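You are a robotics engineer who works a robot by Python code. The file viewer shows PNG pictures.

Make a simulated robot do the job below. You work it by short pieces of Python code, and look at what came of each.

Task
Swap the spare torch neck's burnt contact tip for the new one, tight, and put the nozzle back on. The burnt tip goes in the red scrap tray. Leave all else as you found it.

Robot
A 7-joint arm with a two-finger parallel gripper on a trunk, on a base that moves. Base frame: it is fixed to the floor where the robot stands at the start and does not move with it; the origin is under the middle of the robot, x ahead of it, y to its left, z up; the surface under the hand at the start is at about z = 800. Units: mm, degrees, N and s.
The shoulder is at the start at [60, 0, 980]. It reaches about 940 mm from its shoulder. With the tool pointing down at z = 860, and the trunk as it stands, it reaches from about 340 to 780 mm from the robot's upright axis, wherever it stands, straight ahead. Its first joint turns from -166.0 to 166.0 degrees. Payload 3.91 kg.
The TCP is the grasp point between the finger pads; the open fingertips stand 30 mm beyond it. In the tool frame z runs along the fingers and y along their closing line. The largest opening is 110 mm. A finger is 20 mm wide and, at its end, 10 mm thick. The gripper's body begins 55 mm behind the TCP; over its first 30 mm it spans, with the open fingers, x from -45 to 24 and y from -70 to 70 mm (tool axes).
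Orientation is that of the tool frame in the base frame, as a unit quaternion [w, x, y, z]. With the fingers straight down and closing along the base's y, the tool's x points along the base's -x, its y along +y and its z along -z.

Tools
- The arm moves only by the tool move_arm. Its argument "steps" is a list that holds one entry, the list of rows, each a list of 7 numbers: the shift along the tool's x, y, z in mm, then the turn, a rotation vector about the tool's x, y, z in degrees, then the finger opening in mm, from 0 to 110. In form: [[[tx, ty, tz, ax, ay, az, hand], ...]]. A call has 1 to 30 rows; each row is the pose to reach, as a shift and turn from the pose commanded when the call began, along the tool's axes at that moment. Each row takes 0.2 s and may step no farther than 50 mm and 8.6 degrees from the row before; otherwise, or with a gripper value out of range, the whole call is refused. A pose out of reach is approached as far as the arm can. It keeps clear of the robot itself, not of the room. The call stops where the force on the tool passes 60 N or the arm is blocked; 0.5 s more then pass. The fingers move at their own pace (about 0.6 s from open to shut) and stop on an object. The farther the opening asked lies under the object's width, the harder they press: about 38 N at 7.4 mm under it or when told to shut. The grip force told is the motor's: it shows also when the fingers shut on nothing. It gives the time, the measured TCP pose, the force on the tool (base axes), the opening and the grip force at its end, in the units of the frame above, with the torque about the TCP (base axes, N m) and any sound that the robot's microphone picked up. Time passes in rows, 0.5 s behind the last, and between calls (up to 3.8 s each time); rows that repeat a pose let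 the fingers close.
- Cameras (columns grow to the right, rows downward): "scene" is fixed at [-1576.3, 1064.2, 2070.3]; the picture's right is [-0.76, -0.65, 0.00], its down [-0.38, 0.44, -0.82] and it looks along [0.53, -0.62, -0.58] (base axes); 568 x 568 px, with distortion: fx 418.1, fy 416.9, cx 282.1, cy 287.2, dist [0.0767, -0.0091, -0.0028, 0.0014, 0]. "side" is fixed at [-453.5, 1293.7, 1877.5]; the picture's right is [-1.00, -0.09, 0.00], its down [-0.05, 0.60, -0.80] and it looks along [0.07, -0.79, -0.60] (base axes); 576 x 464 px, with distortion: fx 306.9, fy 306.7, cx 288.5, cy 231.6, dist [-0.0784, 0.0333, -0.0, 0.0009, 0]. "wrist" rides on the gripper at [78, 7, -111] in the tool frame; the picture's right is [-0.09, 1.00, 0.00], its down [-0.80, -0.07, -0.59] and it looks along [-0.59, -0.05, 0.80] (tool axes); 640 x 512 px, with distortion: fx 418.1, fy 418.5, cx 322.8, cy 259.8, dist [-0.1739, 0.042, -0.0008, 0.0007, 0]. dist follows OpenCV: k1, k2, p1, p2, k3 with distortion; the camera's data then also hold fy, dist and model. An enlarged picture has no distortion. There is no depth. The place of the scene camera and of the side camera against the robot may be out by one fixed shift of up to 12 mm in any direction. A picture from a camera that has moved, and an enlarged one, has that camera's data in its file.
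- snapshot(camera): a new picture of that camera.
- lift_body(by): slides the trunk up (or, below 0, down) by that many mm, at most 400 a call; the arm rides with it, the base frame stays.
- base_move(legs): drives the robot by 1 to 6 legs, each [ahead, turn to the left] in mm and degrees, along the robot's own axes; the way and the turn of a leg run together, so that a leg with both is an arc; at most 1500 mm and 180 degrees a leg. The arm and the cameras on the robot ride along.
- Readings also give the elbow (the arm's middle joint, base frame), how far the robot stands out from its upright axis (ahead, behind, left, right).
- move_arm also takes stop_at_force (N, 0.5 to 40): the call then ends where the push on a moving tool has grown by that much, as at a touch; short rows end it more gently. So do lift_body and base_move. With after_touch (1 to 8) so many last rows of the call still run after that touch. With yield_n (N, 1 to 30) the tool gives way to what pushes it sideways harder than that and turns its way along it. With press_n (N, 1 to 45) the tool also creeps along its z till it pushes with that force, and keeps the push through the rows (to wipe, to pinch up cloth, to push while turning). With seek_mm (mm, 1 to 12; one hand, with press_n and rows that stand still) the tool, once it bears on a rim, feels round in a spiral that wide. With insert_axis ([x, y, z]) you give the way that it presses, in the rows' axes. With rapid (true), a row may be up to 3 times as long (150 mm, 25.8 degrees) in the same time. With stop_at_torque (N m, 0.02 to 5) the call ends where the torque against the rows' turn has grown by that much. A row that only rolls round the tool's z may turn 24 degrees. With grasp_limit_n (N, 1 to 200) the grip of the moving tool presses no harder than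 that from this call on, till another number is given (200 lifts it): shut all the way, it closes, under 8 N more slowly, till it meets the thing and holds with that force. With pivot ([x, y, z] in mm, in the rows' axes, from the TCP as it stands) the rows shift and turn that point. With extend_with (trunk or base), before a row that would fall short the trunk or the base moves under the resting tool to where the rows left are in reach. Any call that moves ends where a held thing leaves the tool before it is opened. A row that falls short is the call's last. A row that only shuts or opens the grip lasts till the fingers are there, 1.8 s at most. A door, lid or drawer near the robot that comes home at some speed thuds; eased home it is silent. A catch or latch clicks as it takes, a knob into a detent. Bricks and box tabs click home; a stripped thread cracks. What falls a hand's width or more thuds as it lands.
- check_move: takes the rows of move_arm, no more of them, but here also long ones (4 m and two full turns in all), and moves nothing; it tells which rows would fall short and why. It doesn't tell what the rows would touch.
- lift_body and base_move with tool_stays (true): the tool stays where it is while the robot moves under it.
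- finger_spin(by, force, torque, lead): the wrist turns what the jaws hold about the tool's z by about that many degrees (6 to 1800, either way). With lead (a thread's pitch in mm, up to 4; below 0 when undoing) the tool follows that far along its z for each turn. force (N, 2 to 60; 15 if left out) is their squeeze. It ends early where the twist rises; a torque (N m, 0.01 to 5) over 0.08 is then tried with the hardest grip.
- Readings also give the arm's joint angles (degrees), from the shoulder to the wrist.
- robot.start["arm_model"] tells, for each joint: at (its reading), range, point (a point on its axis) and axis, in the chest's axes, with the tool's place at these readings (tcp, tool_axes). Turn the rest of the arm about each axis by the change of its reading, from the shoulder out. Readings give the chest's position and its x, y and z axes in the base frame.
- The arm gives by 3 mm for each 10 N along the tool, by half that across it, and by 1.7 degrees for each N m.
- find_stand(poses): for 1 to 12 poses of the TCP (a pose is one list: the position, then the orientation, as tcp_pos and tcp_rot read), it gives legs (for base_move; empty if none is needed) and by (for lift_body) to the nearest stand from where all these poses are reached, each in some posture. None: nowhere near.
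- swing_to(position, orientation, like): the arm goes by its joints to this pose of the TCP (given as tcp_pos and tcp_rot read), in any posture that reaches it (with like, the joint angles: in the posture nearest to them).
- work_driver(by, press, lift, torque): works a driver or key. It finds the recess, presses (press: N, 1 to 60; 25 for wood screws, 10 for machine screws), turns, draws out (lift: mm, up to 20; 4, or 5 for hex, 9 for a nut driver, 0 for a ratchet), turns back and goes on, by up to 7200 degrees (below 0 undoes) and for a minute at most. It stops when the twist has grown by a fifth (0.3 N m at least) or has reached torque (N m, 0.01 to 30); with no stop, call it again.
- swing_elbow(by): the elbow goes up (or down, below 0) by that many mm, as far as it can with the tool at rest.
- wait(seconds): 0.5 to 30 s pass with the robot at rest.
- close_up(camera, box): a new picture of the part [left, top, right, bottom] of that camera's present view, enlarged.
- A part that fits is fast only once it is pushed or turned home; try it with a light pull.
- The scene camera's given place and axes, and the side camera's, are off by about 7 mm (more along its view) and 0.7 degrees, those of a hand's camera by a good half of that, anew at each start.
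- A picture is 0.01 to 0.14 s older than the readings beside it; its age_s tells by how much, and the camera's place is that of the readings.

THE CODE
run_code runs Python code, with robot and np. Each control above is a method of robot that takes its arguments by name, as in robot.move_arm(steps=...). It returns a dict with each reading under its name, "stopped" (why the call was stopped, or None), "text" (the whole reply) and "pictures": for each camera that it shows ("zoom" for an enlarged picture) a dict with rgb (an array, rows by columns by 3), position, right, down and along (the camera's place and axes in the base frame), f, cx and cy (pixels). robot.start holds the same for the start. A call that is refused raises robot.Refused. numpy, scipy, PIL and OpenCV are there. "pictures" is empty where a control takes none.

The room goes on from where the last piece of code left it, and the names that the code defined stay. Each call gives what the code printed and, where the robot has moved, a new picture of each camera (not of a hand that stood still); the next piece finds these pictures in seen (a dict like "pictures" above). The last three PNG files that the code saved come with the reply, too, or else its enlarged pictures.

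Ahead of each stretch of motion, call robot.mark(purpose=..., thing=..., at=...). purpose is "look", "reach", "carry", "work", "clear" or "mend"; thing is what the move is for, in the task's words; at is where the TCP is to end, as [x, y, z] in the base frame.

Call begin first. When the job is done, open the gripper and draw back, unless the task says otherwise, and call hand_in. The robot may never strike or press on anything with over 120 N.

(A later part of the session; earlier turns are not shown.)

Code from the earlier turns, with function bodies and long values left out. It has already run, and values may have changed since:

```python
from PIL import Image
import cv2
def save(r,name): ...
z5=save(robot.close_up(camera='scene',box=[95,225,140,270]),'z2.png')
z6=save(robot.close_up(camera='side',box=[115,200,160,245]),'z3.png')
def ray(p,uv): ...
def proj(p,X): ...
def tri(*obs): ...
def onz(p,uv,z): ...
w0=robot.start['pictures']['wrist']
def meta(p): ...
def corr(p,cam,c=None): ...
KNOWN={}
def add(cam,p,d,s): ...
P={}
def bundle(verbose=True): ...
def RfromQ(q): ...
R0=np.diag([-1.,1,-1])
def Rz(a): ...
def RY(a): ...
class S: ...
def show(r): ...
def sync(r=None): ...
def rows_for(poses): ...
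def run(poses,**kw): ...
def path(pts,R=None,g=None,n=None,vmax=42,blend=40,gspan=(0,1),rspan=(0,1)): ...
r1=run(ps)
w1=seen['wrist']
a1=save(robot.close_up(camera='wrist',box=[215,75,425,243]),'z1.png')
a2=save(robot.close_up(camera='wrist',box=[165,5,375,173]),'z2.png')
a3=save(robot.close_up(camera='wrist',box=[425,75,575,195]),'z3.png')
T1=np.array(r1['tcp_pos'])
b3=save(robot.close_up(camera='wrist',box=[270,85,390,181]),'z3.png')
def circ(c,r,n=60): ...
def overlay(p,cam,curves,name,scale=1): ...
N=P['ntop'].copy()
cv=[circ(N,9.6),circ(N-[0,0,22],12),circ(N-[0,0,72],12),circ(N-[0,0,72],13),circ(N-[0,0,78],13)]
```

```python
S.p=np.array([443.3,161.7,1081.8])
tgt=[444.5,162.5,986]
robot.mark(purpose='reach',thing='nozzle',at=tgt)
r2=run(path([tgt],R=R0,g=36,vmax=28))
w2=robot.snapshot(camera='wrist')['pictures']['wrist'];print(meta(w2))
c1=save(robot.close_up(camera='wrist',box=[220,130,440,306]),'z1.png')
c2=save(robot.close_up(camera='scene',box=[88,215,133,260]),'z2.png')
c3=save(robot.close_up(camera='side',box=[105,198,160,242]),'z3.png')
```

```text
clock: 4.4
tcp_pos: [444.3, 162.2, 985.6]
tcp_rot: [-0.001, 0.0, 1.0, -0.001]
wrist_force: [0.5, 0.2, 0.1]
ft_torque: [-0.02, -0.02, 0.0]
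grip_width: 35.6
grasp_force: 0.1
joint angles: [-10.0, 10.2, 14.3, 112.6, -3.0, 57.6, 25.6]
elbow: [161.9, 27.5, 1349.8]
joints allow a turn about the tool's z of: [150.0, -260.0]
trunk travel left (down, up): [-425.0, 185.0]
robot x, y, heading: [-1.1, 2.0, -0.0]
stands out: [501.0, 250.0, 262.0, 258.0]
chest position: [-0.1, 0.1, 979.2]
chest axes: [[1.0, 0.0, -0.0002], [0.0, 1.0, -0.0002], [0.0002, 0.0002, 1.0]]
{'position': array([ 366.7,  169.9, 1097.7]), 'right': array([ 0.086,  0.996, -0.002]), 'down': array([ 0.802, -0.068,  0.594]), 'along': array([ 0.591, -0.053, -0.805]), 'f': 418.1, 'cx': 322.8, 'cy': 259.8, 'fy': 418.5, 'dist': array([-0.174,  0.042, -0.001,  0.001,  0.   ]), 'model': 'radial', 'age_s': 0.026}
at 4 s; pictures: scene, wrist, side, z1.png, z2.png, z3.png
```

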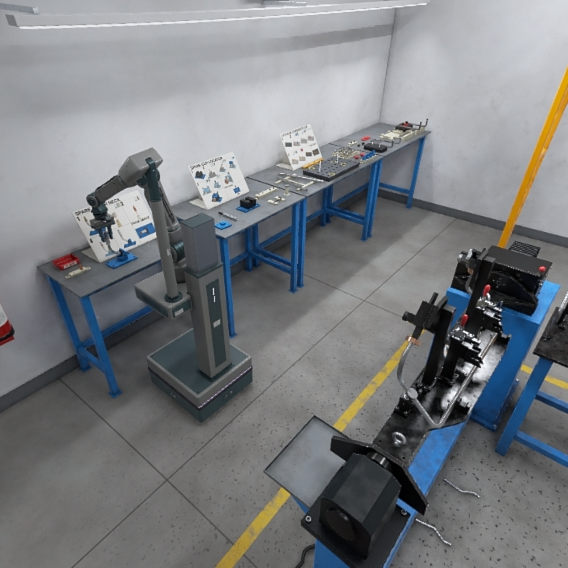

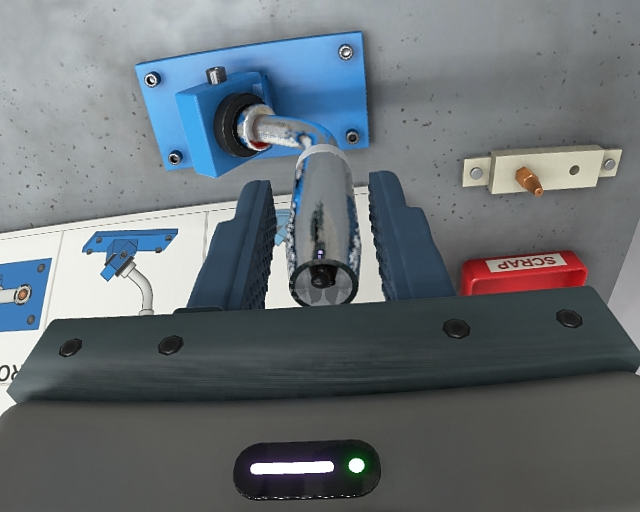

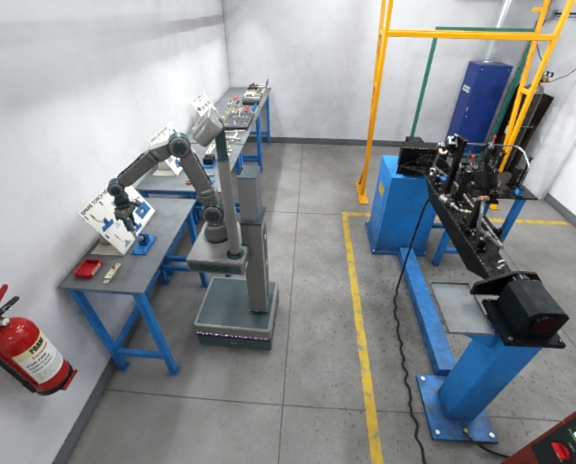

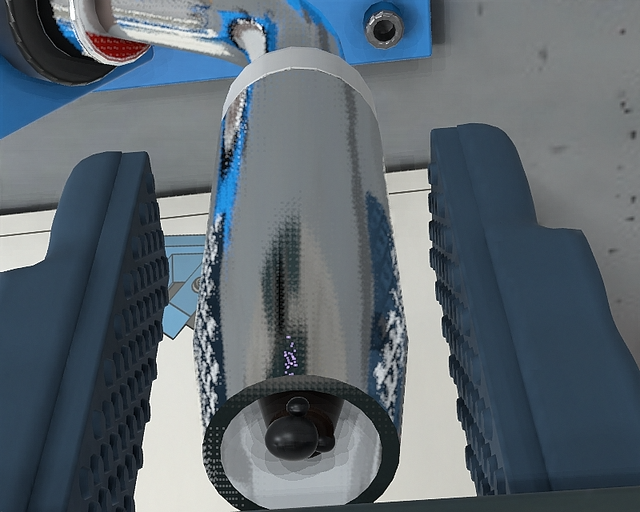

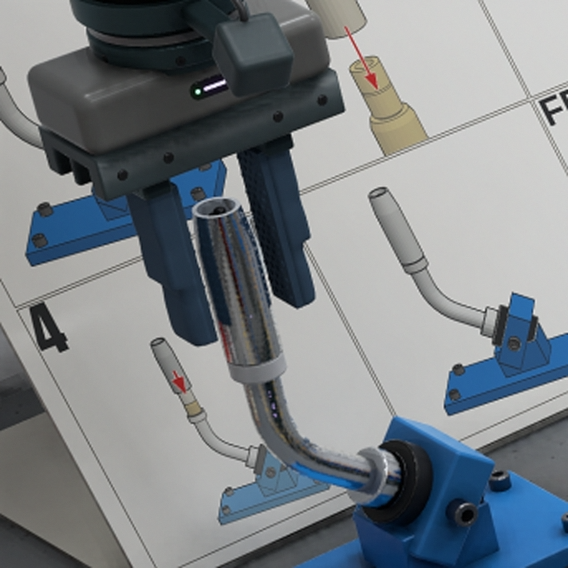

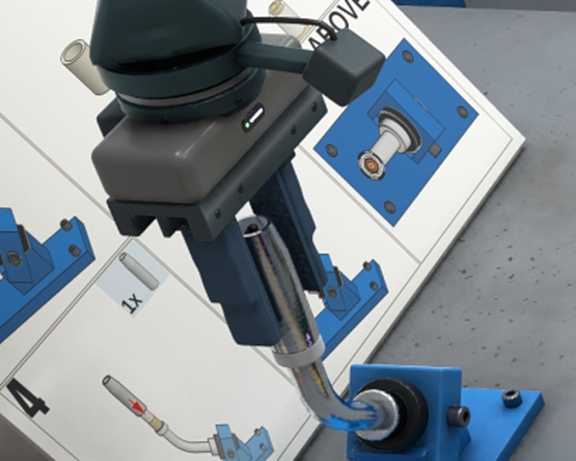

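```python
d1=save(robot.close_up(camera='wrist',box=[130,15,380,215]),'z1.png')
d2=save(robot.close_up(camera='wrist',box=[455,105,630,245]),'z2.png')
overlay(c1,'wrist',cv,'z3.png')
```

```text
at 4 s; pictures: z1.png, z2.png, z3.png
```

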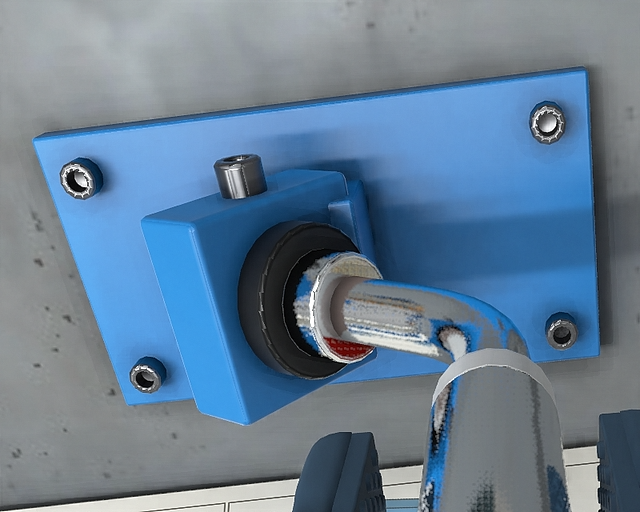

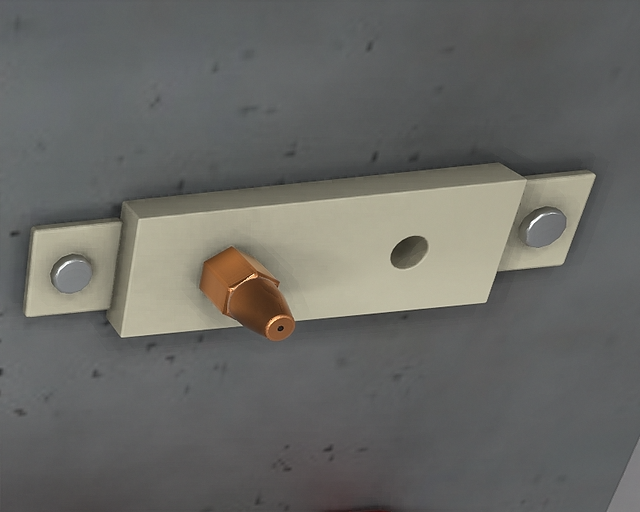

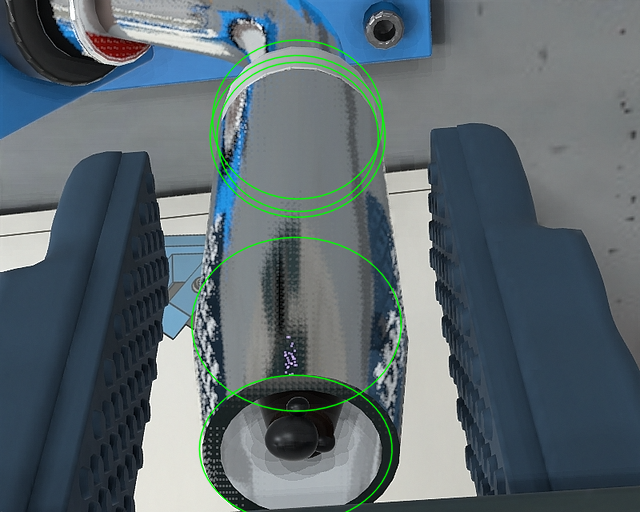

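```python
add('wrist',d1,{'bNB':(78,180),'bNF':(549,124),'bFB':(146,377),'bFF':(562,334),'set':(237,159)},1.5)
add('wrist',d2,{'ttop':(280,328),'hole':(409,252),'r1':(545,228),'r2':(72,275)},1.5)
add('wrist',c1,{'ntop':(301,451)},2)
bundle()
robot.mark(purpose='reach',thing='nozzle',at=[444.5,162.8,986])
p=S.p+[0,0.3,0]
r3=run([(p,R0,30),(p,R0,0),(p,R0,0),(p,R0,0),(p,R0,0)])
```

```text
scene [-0.156  0.087 -0.106  3.291  1.428 -7.683] [0.158 0.167 0.148 7.189 7.179 6.015]
side [-0.614 -0.086 -0.238 -0.225  4.244 -3.391] [0.188 0.198 0.153 6.063 6.75  4.249]
wrist [-0.022  0.458  0.034 -1.469  1.974  1.059] [0.097 0.089 0.069 0.385 0.4   0.819]
bFB [476.493  51.059 813.341] [0.721 0.633 1.193]
bFF [472.814 182.051 814.68 ] [0.873 0.508 1.743]
bNB [418.593  49.381 812.847] [0.644 0.613 1.114]
bNF [415.241 180.544 814.555] [0.62  0.5   1.256]
cBL [517.369 206.003 802.877] [1.117 0.713 2.108]
cBR [ 533.319 -213.912  799.991] [3.143 2.352 5.335]
cTL [ 669.525  209.024 1061.907] [6.282 4.056 3.865]
cTR [ 678.772 -207.707 1063.564] [7.557 6.293 4.613]
f+in+ [ 390.503  -80.916 1094.558] [0.378 0.433 0.486]
f+in- [ 410.046  -81.057 1094.746] [0.46  0.437 0.476]
f-in+ [ 390.415 -191.161 1094.743] [0.385 0.399 0.464]
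f-in- [ 409.854 -191.501 1094.595] [0.493 0.406 0.486]
g+in+ [ 433.391  186.604 1052.022] [0.412 0.358 0.577]
g-in+ [ 433.426  136.328 1052.142] [0.417 0.367 0.591]
g-in- [ 454.464  135.899 1052.768] [0.636 0.407 0.8  ]
hole [509.659 356.67  810.875] [0.793 0.721 1.379]
ntop [ 444.035  162.713 1007.987] [0.732 0.334 1.075]
r1 [508.448 391.424 805.928] [0.786 0.78  1.368]
r2 [511.481 277.751 805.276] [0.844 0.585 1.476]
set [412.696 101.778 840.887] [0.601 0.512 1.102]
ttop [510.642 312.559 842.16 ] [0.793 0.638 1.333]
clock: 5.8
tcp_pos: [443.9, 162.7, 985.8]
tcp_rot: [-0.001, 0.0, 1.0, 0.001]
wrist_force: [0.3, 0.8, -0.3]
mean force: [-0.29, 1.1, 0.39]
ft_torque: [0.08, -0.01, 0.0]
grip_width: 23.6
grasp_force: 38.0
joint angles: [-10.0, 10.2, 14.3, 112.7, -2.8, 57.5, 25.5]
elbow: [160.3, 29.5, 1347.4]
joints allow a turn about the tool's z of: [150.0, -260.0]
trunk travel left (down, up): [-425.0, 185.0]
robot x, y, heading: [-1.1, 2.0, -0.0]
stands out: [501.0, 250.0, 262.0, 258.0]
chest position: [-0.3, 0.1, 979.2]
chest axes: [[1.0, 0.0001, 0.0], [-0.0001, 1.0, -0.0003], [0.0, 0.0003, 1.0]]
at 6 s; pictures: scene, wrist, side
```

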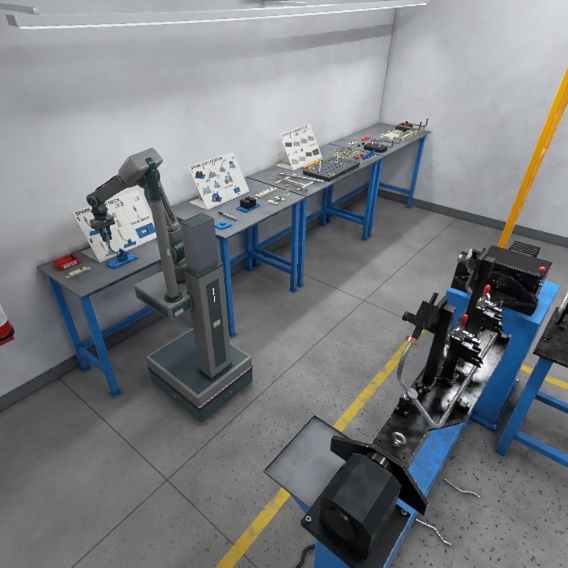

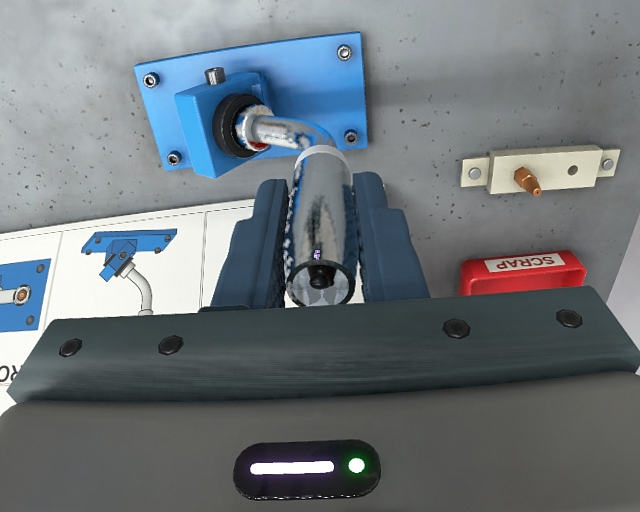

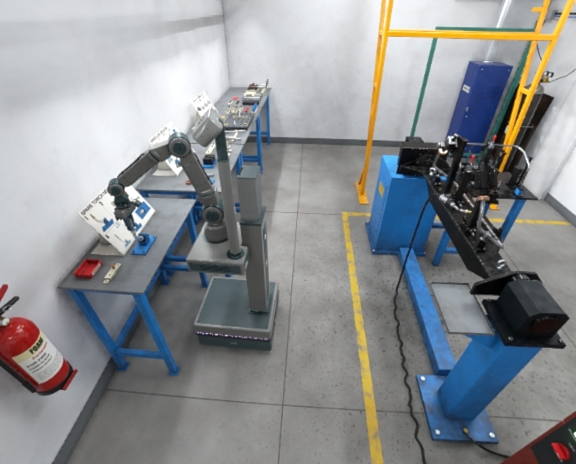

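```python
e0=save(robot.close_up(camera='wrist',box=[220,130,440,306]),'e0.png')
GRIPN=S.p.copy()
tgt=S.p+[0,0,90]
robot.mark(purpose='work',thing='nozzle',at=tgt.tolist())
ps=[(S.p+[0,0,d],R0,0) for d in [2,5,9,13,17,21,25,30,35,40,45,50,55,60,65,70,75,80,85,90]]
r4=run(ps,stop_at_force=32)
e1=save(robot.close_up(camera='wrist',box=[220,80,440,256]),'z1.png')
e2=save(robot.close_up(camera='scene',box=[88,207,138,257]),'z2.png')
e3=save(robot.close_up(camera='side',box=[105,192,160,236]),'z3.png')
```

```text
clock: 10.2
tcp_pos: [445.6, 161.1, 1076.4]
tcp_rot: [-0.001, 0.0, 1.0, -0.001]
wrist_force: [0.4, -0.7, -0.7]
ft_torque: [-0.03, -0.03, 0.02]
grip_width: 23.6
grasp_force: 38.0
joint angles: [-9.6, 5.6, 14.2, 102.8, -1.4, 72.0, 24.1]
elbow: [133.5, 20.9, 1355.8]
joints allow a turn about the tool's z of: [150.0, -200.0]
trunk travel left (down, up): [-425.0, 185.0]
robot x, y, heading: [-1.1, 2.0, -0.0]
stands out: [497.0, 250.0, 262.0, 258.0]
chest position: [-0.3, 0.0, 979.2]
chest axes: [[1.0, 0.0, 0.0], [0.0, 1.0, -0.0001], [0.0, 0.0001, 1.0]]
heard: pop
at 10 s; pictures: scene, wrist, side, z1.png, z2.png, z3.png
```

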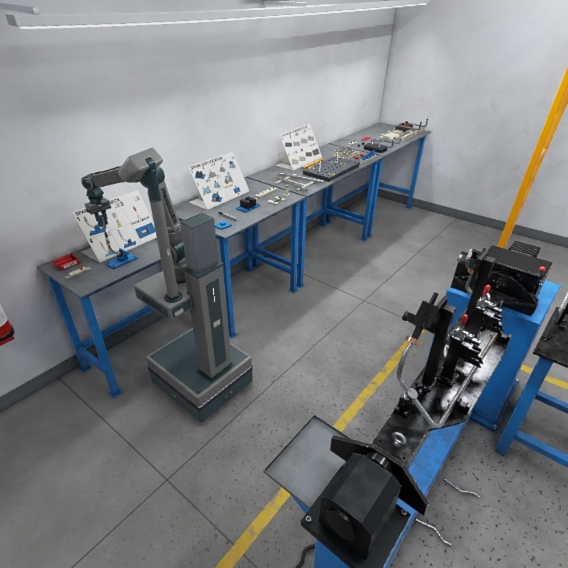

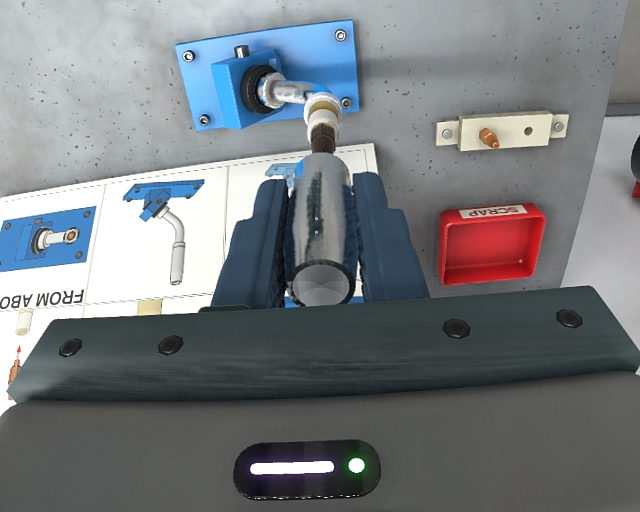

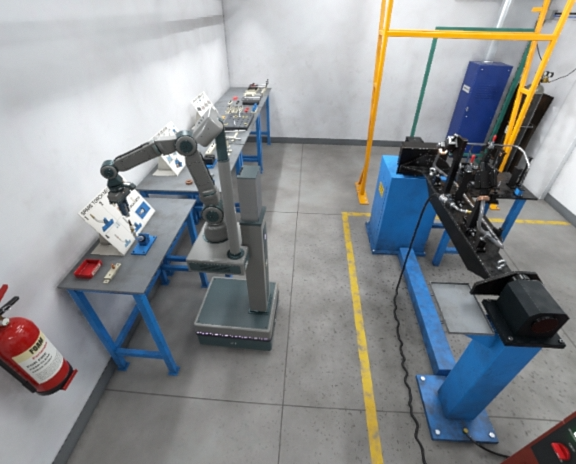

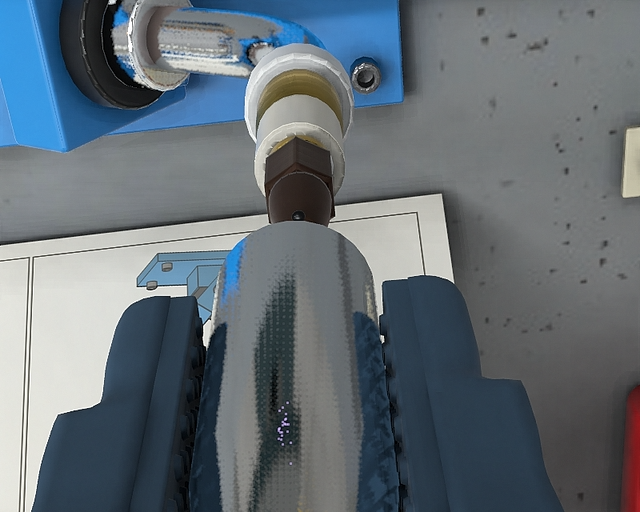

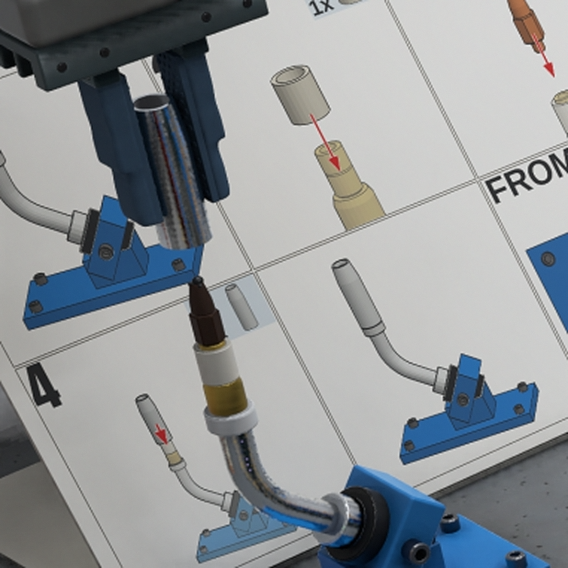

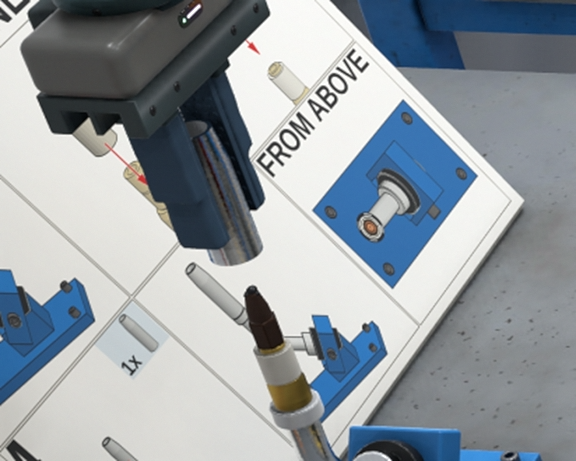

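```python
w4=seen['wrist'];print(meta(w4))
f1=save(robot.close_up(camera='wrist',box=[272,85,372,165]),'f1.png')
f2=save(robot.close_up(camera='scene',box=[97,222,119,248]),'f2.png')
f3=save(robot.close_up(camera='side',box=[118,212,146,236]),'f3.png')
AX=np.array([444.2,162.7])
def C(z,r,c=None): 
    c=AX if c is None else c
    return circ([c[0],c[1],z],r)
def hexa(z,af,ang,c=None):
    c=AX if c is None else c
    a=np.radians(ang+np.arange(7)*60);r=af/np.sqrt(3)
    return np.stack([c[0]+r*np.cos(a),c[1]+r*np.sin(a),z+0*a],1)
cv=[C(935,12),C(952,9),C(971,9),hexa(973,13,0),hexa(987,13,0),C(1003,3),C(1026,12,[445.3,161.8])]
overlay(f1,'wrist',cv,'z1.png');overlay(f2,'scene',cv,'z2.png');overlay(f3,'side',cv,'z3.png')
```

```text
{'position': array([ 366. ,  168.8, 1187. ]), 'right': array([ 0.086,  0.996, -0.001]), 'down': array([ 0.802, -0.069,  0.593]), 'along': array([ 0.591, -0.052, -0.805]), 'f': 418.1, 'cx': 322.8, 'cy': 259.8, 'fy': 418.5, 'dist': array([-0.174,  0.042, -0.001,  0.001,  0.   ]), 'model': 'radial', 'age_s': 0.045}
at 10 s; pictures: z1.png, z2.png, z3.png
```

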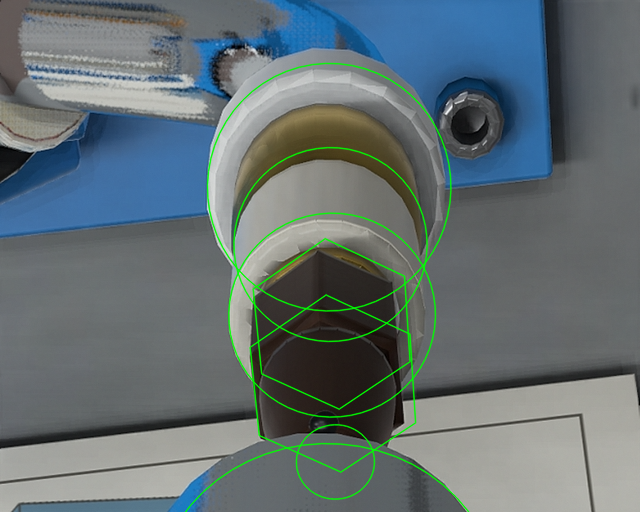

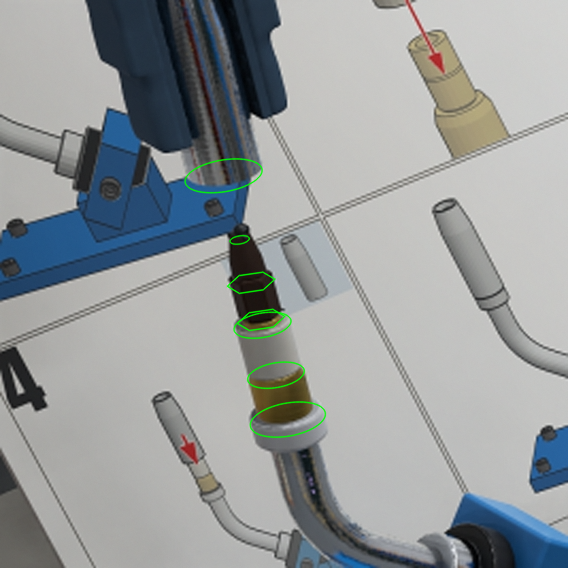

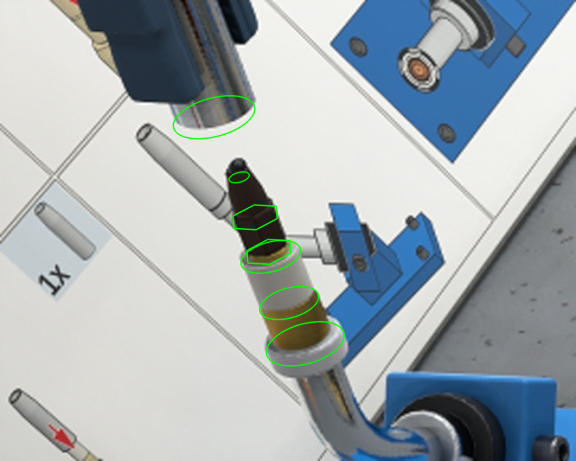

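```python
PARK=np.array([425.,285.])
robot.mark(purpose='carry',thing='nozzle',at=[425,285,850])
r5=run(path([[425,285,1076],[425,285,860]],R=R0,g=0,blend=75))
ps=[(np.array([425,285,z]),R0,0) for z in np.arange(858,843,-2.)]
r6=run(ps,stop_at_force=3)
g1=save(robot.close_up(camera='wrist',box=[220,100,440,276]),'z1.png')
g2=save(robot.close_up(camera='scene',box=[70,235,120,285]),'z2.png')
g3=save(robot.close_up(camera='side',box=[100,235,155,279]),'z3.png')
```

```text
clock: 12.8
tcp_pos: [425.2, 284.5, 860.2]
tcp_rot: [-0.001, 0.0, 1.0, -0.001]
wrist_force: [-1.1, -0.8, -1.0]
ft_torque: [-0.01, 0.03, -0.01]
grip_width: 23.6
grasp_force: 38.0
joint angles: [-24.3, 27.4, 16.7, 112.0, -11.3, 42.3, 47.6]
elbow: [244.2, 93.7, 1302.7]
joints allow a turn about the tool's z of: [190.0, -260.0]
trunk travel left (down, up): [-425.0, 185.0]
robot x, y, heading: [-1.1, 2.0, -0.0]
stands out: [486.0, 250.0, 344.0, 258.0]
chest position: [-0.2, 0.1, 979.2]
chest axes: [[1.0, 0.0, -0.0001], [0.0, 1.0, -0.0002], [0.0001, 0.0002, 1.0]]
clock: 15.2
tcp_pos: [425.4, 283.6, 845.2]
tcp_rot: [-0.001, 0.0, 1.0, -0.001]
wrist_force: [-0.4, -0.5, 0.6]
ft_torque: [-0.02, 0.01, 0.04]
grip_width: 23.6
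grasp_force: 37.9
joint angles: [-25.0, 29.0, 16.1, 112.4, -12.0, 40.3, 48.2]
elbow: [249.8, 102.0, 1296.3]
joints allow a turn about the tool's z of: [190.0, -260.0]
trunk travel left (down, up): [-425.0, 185.0]
robot x, y, heading: [-1.1, 2.0, -0.0]
stands out: [485.0, 250.0, 345.0, 258.0]
chest position: [-0.3, 0.0, 979.2]
chest axes: [[1.0, 0.0, 0.0], [0.0, 1.0, -0.0001], [0.0, 0.0001, 1.0]]
stopped in row 8: the force on the tool changed by as much as was asked; the commanded pose now lies on the row's line, as far along as the tool got
at 15 s; pictures: scene, wrist, side, z1.png, z2.png, z3.png
```

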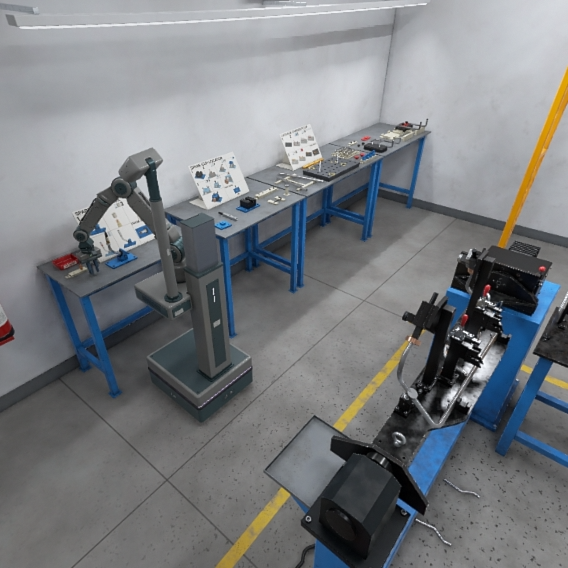

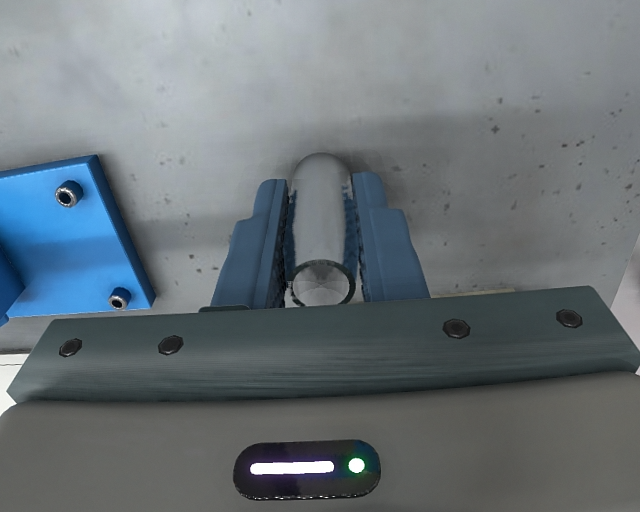

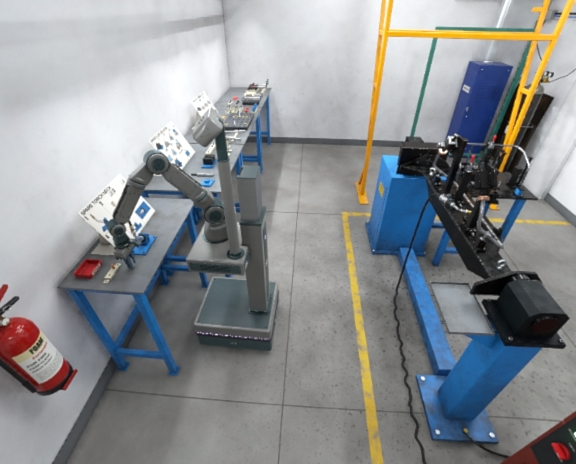

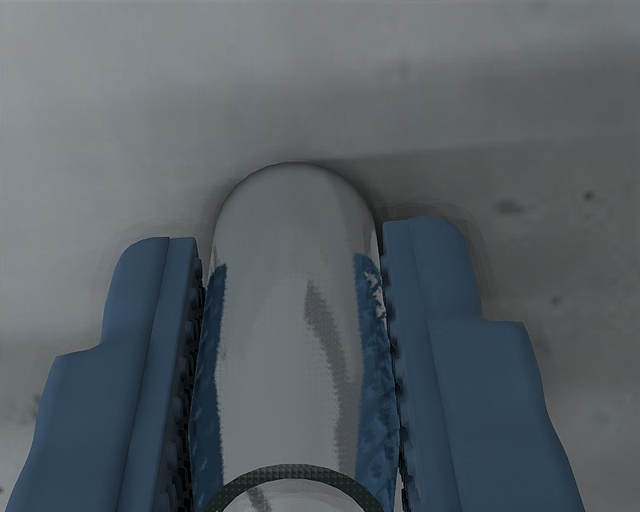

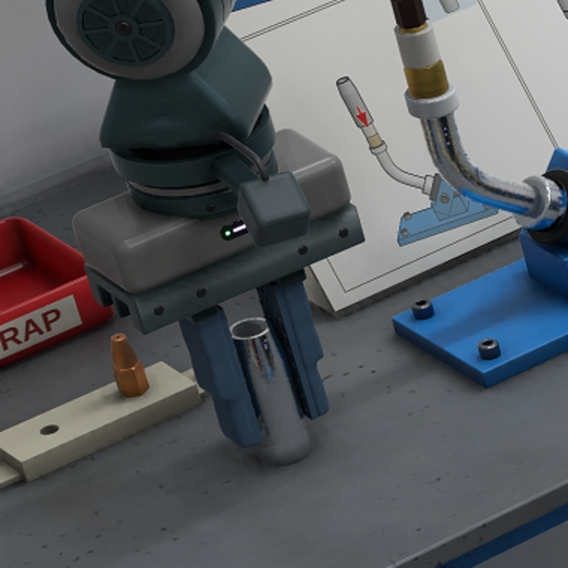

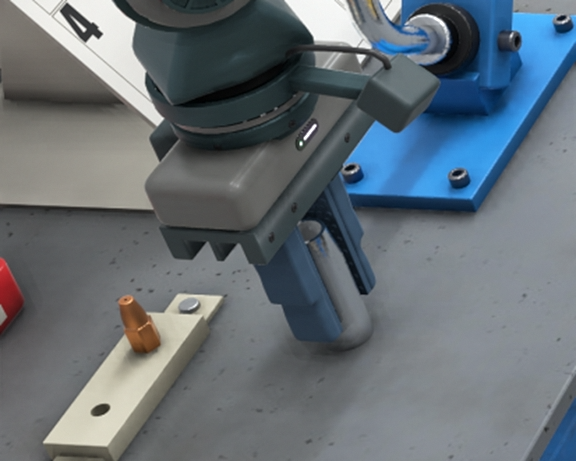

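```python
w6=robot.snapshot(camera='wrist')['pictures']['wrist'];print(meta(w6))
g0=save(robot.close_up(camera='wrist',box=[220,130,440,306]),'g0.png')
S.p=np.array([425.,285.,845.2]);S.R=R0
PARKP=S.p.copy()
robot.mark(purpose='clear',thing='nozzle',at=[425,285,930])
r7=run([(S.p,R0,27),(S.p,R0,38)])
tgt=[444.4,162.7,1052]
robot.mark(purpose='reach',thing='burnt tip',at=tgt)
r8=run(path([[425,285,1052],tgt],R=R0,g=26,blend=70,gspan=(.4,1)))
w8=robot.snapshot(camera='wrist')['pictures']['wrist'];print(meta(w8))
h1=save(robot.close_up(camera='wrist',box=[267,100,377,188]),'z1.png')
h2=save(robot.close_up(camera='scene',box=[70,235,120,285]),'z2.png')
```

```text
{'position': array([346.8, 292.1, 956.3]), 'right': array([ 0.085,  0.996, -0.003]), 'down': array([ 0.801, -0.067,  0.594]), 'along': array([ 0.592, -0.053, -0.804]), 'f': 418.1, 'cx': 322.8, 'cy': 259.8, 'fy': 418.5, 'dist': array([-0.174,  0.042, -0.001,  0.001,  0.   ]), 'model': 'radial', 'age_s': 0.033}
clock: 16.0
tcp_pos: [425.4, 283.8, 845.0]
tcp_rot: [0.0, -0.001, 1.0, -0.002]
wrist_force: [-0.9, -0.2, 0.1]
mean force: [-0.12, 0.1, 0.41]
ft_torque: [0.01, 0.02, -0.02]
grip_width: 38.3
grasp_force: 0.0
joint angles: [-25.0, 29.0, 16.0, 112.4, -12.0, 40.3, 48.3]
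elbow: [249.8, 102.0, 1296.3]
joints allow a turn about the tool's z of: [190.0, -260.0]
trunk travel left (down, up): [-425.0, 185.0]
robot x, y, heading: [-1.1, 2.0, -0.0]
stands out: [485.0, 250.0, 346.0, 258.0]
chest position: [-0.3, 0.1, 979.2]
chest axes: [[1.0, 0.0, 0.0], [0.0, 1.0, -0.0002], [0.0, 0.0002, 1.0]]
clock: 18.6
tcp_pos: [444.9, 163.1, 1052.5]
tcp_rot: [0.0, -0.002, 1.0, 0.002]
wrist_force: [-0.5, 1.2, -0.2]
ft_torque: [0.01, 0.01, 0.02]
grip_width: 26.6
grasp_force: 0.0
joint angles: [-10.6, 6.4, 13.2, 105.7, -1.4, 68.0, 24.0]
elbow: [135.5, 21.9, 1354.9]
joints allow a turn about the tool's z of: [150.0, -200.0]
trunk travel left (down, up): [-425.0, 185.0]
robot x, y, heading: [-1.1, 2.0, -0.0]
stands out: [497.0, 250.0, 262.0, 258.0]
chest position: [-0.3, 0.0, 979.2]
chest axes: [[1.0, 0.0, 0.0], [0.0, 1.0, -0.0001], [0.0, 0.0001, 1.0]]
{'position': array([ 366.5,  169.5, 1163.6]), 'right': array([0.083, 0.997, 0.003]), 'down': array([ 0.802, -0.069,  0.593]), 'along': array([ 0.591, -0.047, -0.805]), 'f': 418.1, 'cx': 322.8, 'cy': 259.8, 'fy': 418.5, 'dist': array([-0.174,  0.042, -0.001,  0.001,  0.   ]), 'model': 'radial', 'age_s': 0.024}
at 19 s; pictures: scene, wrist, side, g0.png, z1.png, z2.png
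```

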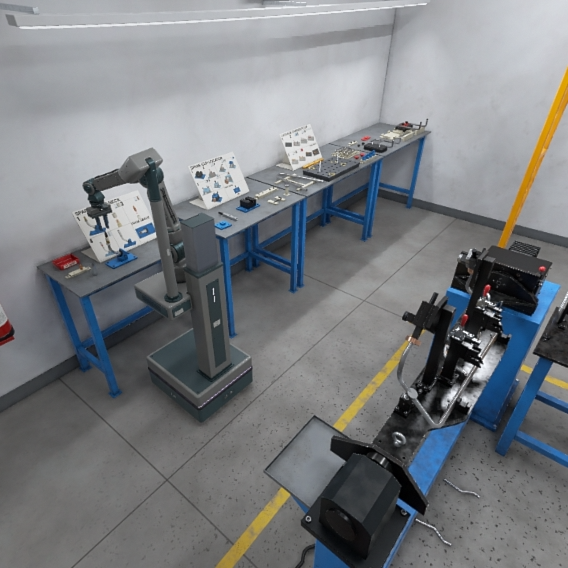

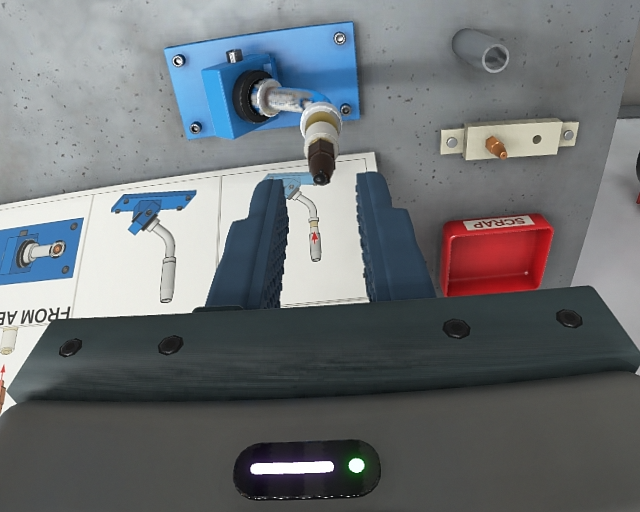

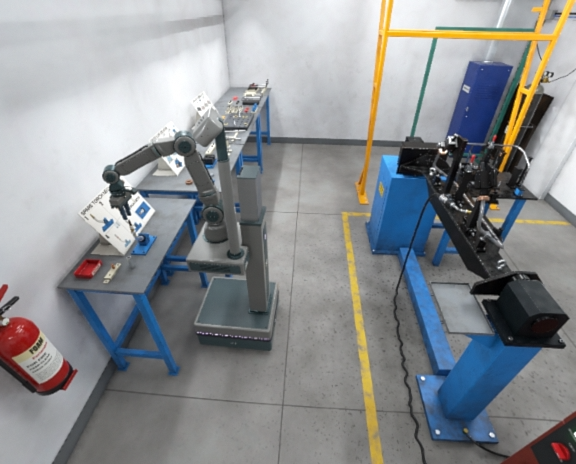

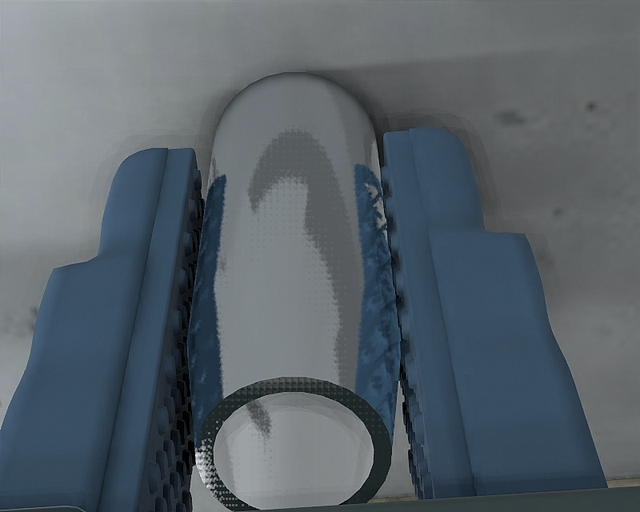

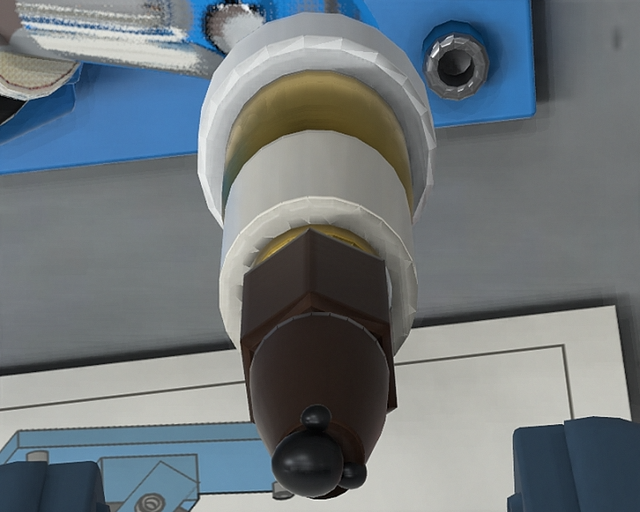

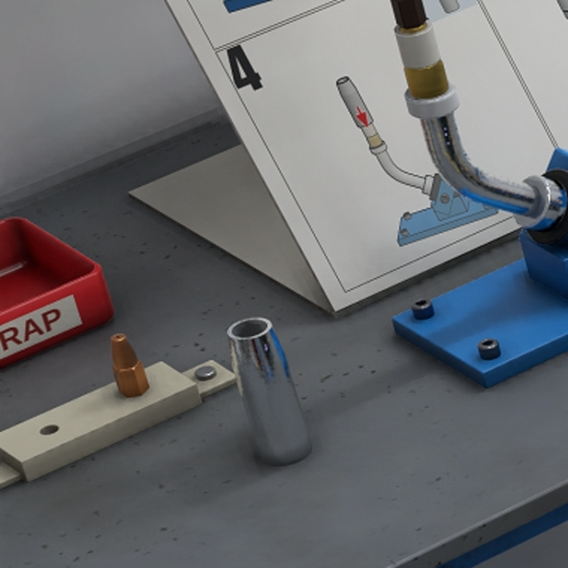

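```python
i2=save(robot.close_up(camera='scene',box=[96,220,120,244]),'f2.png')
i3=save(robot.close_up(camera='side',box=[116,209,146,233]),'f3.png')
def tcp_from_cam(w):
    A=np.stack([w['right'],w['down'],w['along']],1)
    return np.array(w['position'])-A@CAMOFF
Ac=np.stack([w0['right'],w0['down'],w0['along']],1)
L=[(w0,robot.start),(w1,r1),(w2,r2),(w4,r4),(w6,r6),(w8,r8)]
offs=[np.stack([w['right'],w['down'],w['along']],1).T@(np.array(w['position'])-r['tcp_pos']) for w,r in L]
print(np.array(offs));CAMOFF=np.mean(offs,0)
for w,r in L: print(tcp_from_cam(w),r['tcp_pos'])
def fingers(p,R,g):
    out=[]
    for s in (1,-1):
        out.append(np.array([p+R@[dx,s*(g/2+dy),30] for dx,dy in[(-10,0),(10,0),(10,10),(-10,10),(-10,0)]]))
    return out
cv=[C(937,12),C(953,8.5),C(972,8.5),hexa(974,12,-1),hexa(988,12,-1),C(1004,3)]+fingers(tcp_from_cam(w8),R0,26.3)
overlay(h1,'wrist',cv,'z1.png',1.5);overlay(i2,'scene',cv,'z2.png',1.5);overlay(i3,'side',cv,'z3.png',1.5)
```

```text
[[   0.874    2.629 -136.166]
 [   0.464    3.528 -135.515]
 [   0.744    3.78  -136.495]
 [   0.687    1.259 -136.475]
 [   1.495    2.448 -136.328]
 [   0.161    2.56  -136.098]]
[ 400.549 -136.255 1124.839] [400.6, -136.4, 1124.9]
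[ 443.939  161.338 1081.761] [442.9, 161.7, 1081.8]
[444.967 162.145 986.502] [444.3, 162.2, 985.6]
[ 444.266  161.157 1075.787] [445.6, 161.1, 1076.4]
[425.177 284.383 845.168] [425.4, 283.6, 845.2]
[ 444.781  162.537 1052.358] [444.9, 163.1, 1052.5]
at 19 s; pictures: z1.png, z2.png, z3.png
```

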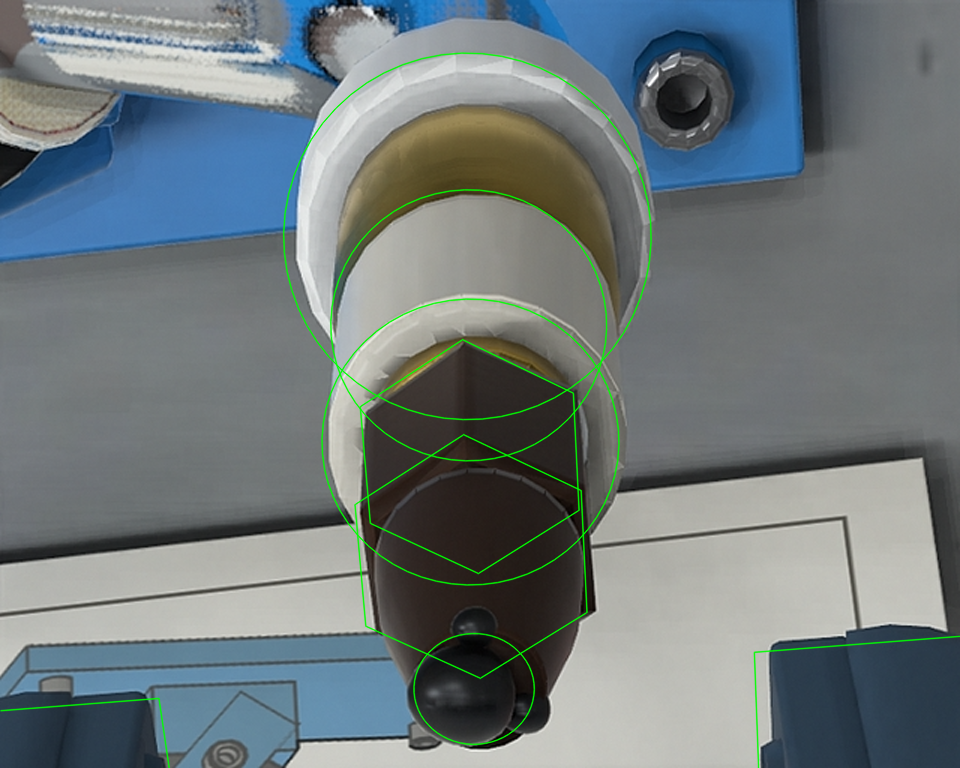

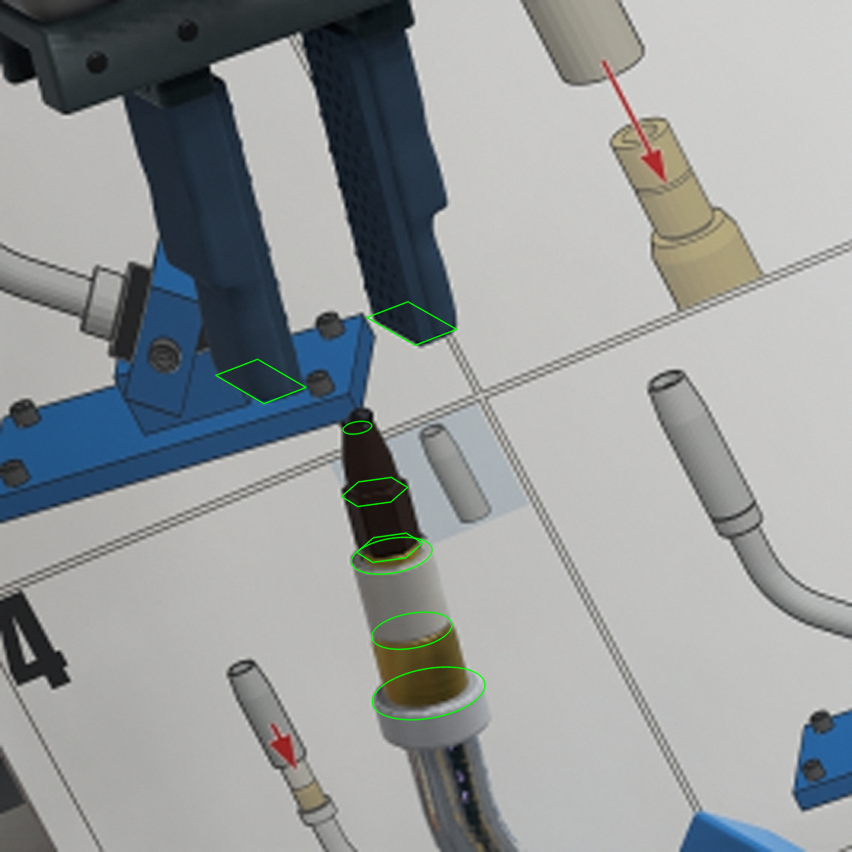

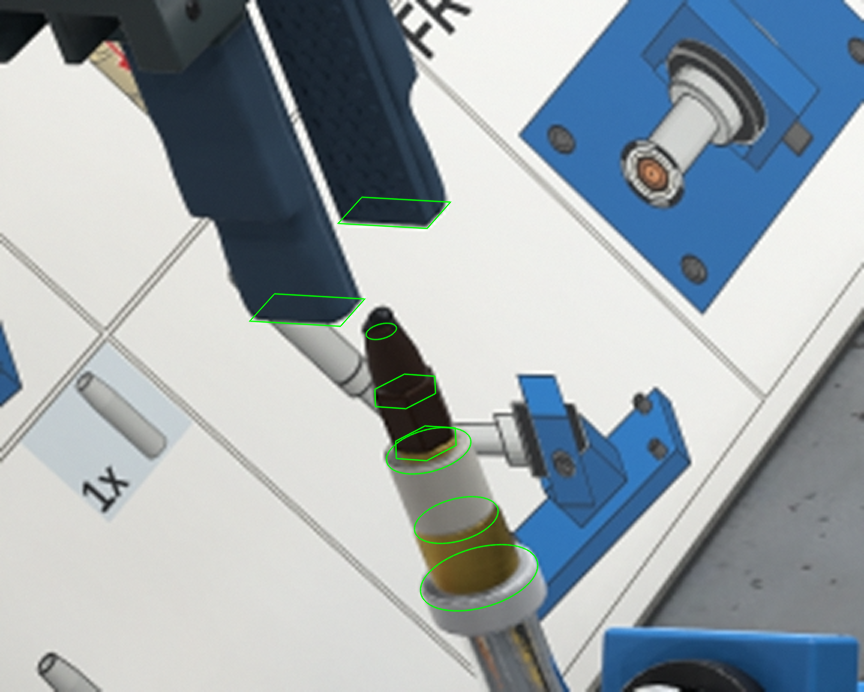

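```python
S.p=np.array([444.7,162.7,1052.3])
tgt=[444.4,162.7,1006.6]
robot.mark(purpose='reach',thing='burnt tip',at=tgt)
r9=run(path([tgt],R=R0,g=21,vmax=16))
def look(box=(262,140,382,236),tag='z1.png'):
    w=robot.snapshot(camera='wrist')['pictures']['wrist'];print('tcp by cam',tcp_from_cam(w))
    return w,save(robot.close_up(camera='wrist',box=list(box)),tag)
w9,j1=look()
j2=save(robot.close_up(camera='scene',box=[96,220,120,244]),'z2.png')
j3=save(robot.close_up(camera='side',box=[116,209,146,233]),'z3.png')
```

```text
clock: 20.0
tcp_pos: [445.0, 163.3, 1007.3]
tcp_rot: [-0.001, -0.002, 1.0, 0.001]
wrist_force: [0.2, 0.3, -0.1]
ft_torque: [-0.01, -0.01, -0.02]
grip_width: 21.6
grasp_force: 0.2
joint angles: [-10.8, 8.7, 13.2, 110.8, -2.1, 60.7, 24.6]
elbow: [153.8, 26.8, 1346.5]
joints allow a turn about the tool's z of: [150.0, -200.0]
trunk travel left (down, up): [-425.0, 185.0]
robot x, y, heading: [-1.1, 2.0, -0.0]
stands out: [500.0, 250.0, 262.0, 258.0]
chest position: [-0.3, 0.0, 979.2]
chest axes: [[1.0, 0.0, 0.0], [0.0, 1.0, -0.0001], [0.0, 0.0001, 1.0]]
tcp by cam [ 443.864  162.103 1007.312]
at 20 s; pictures: scene, wrist, side, z1.png, z2.png, z3.png
```

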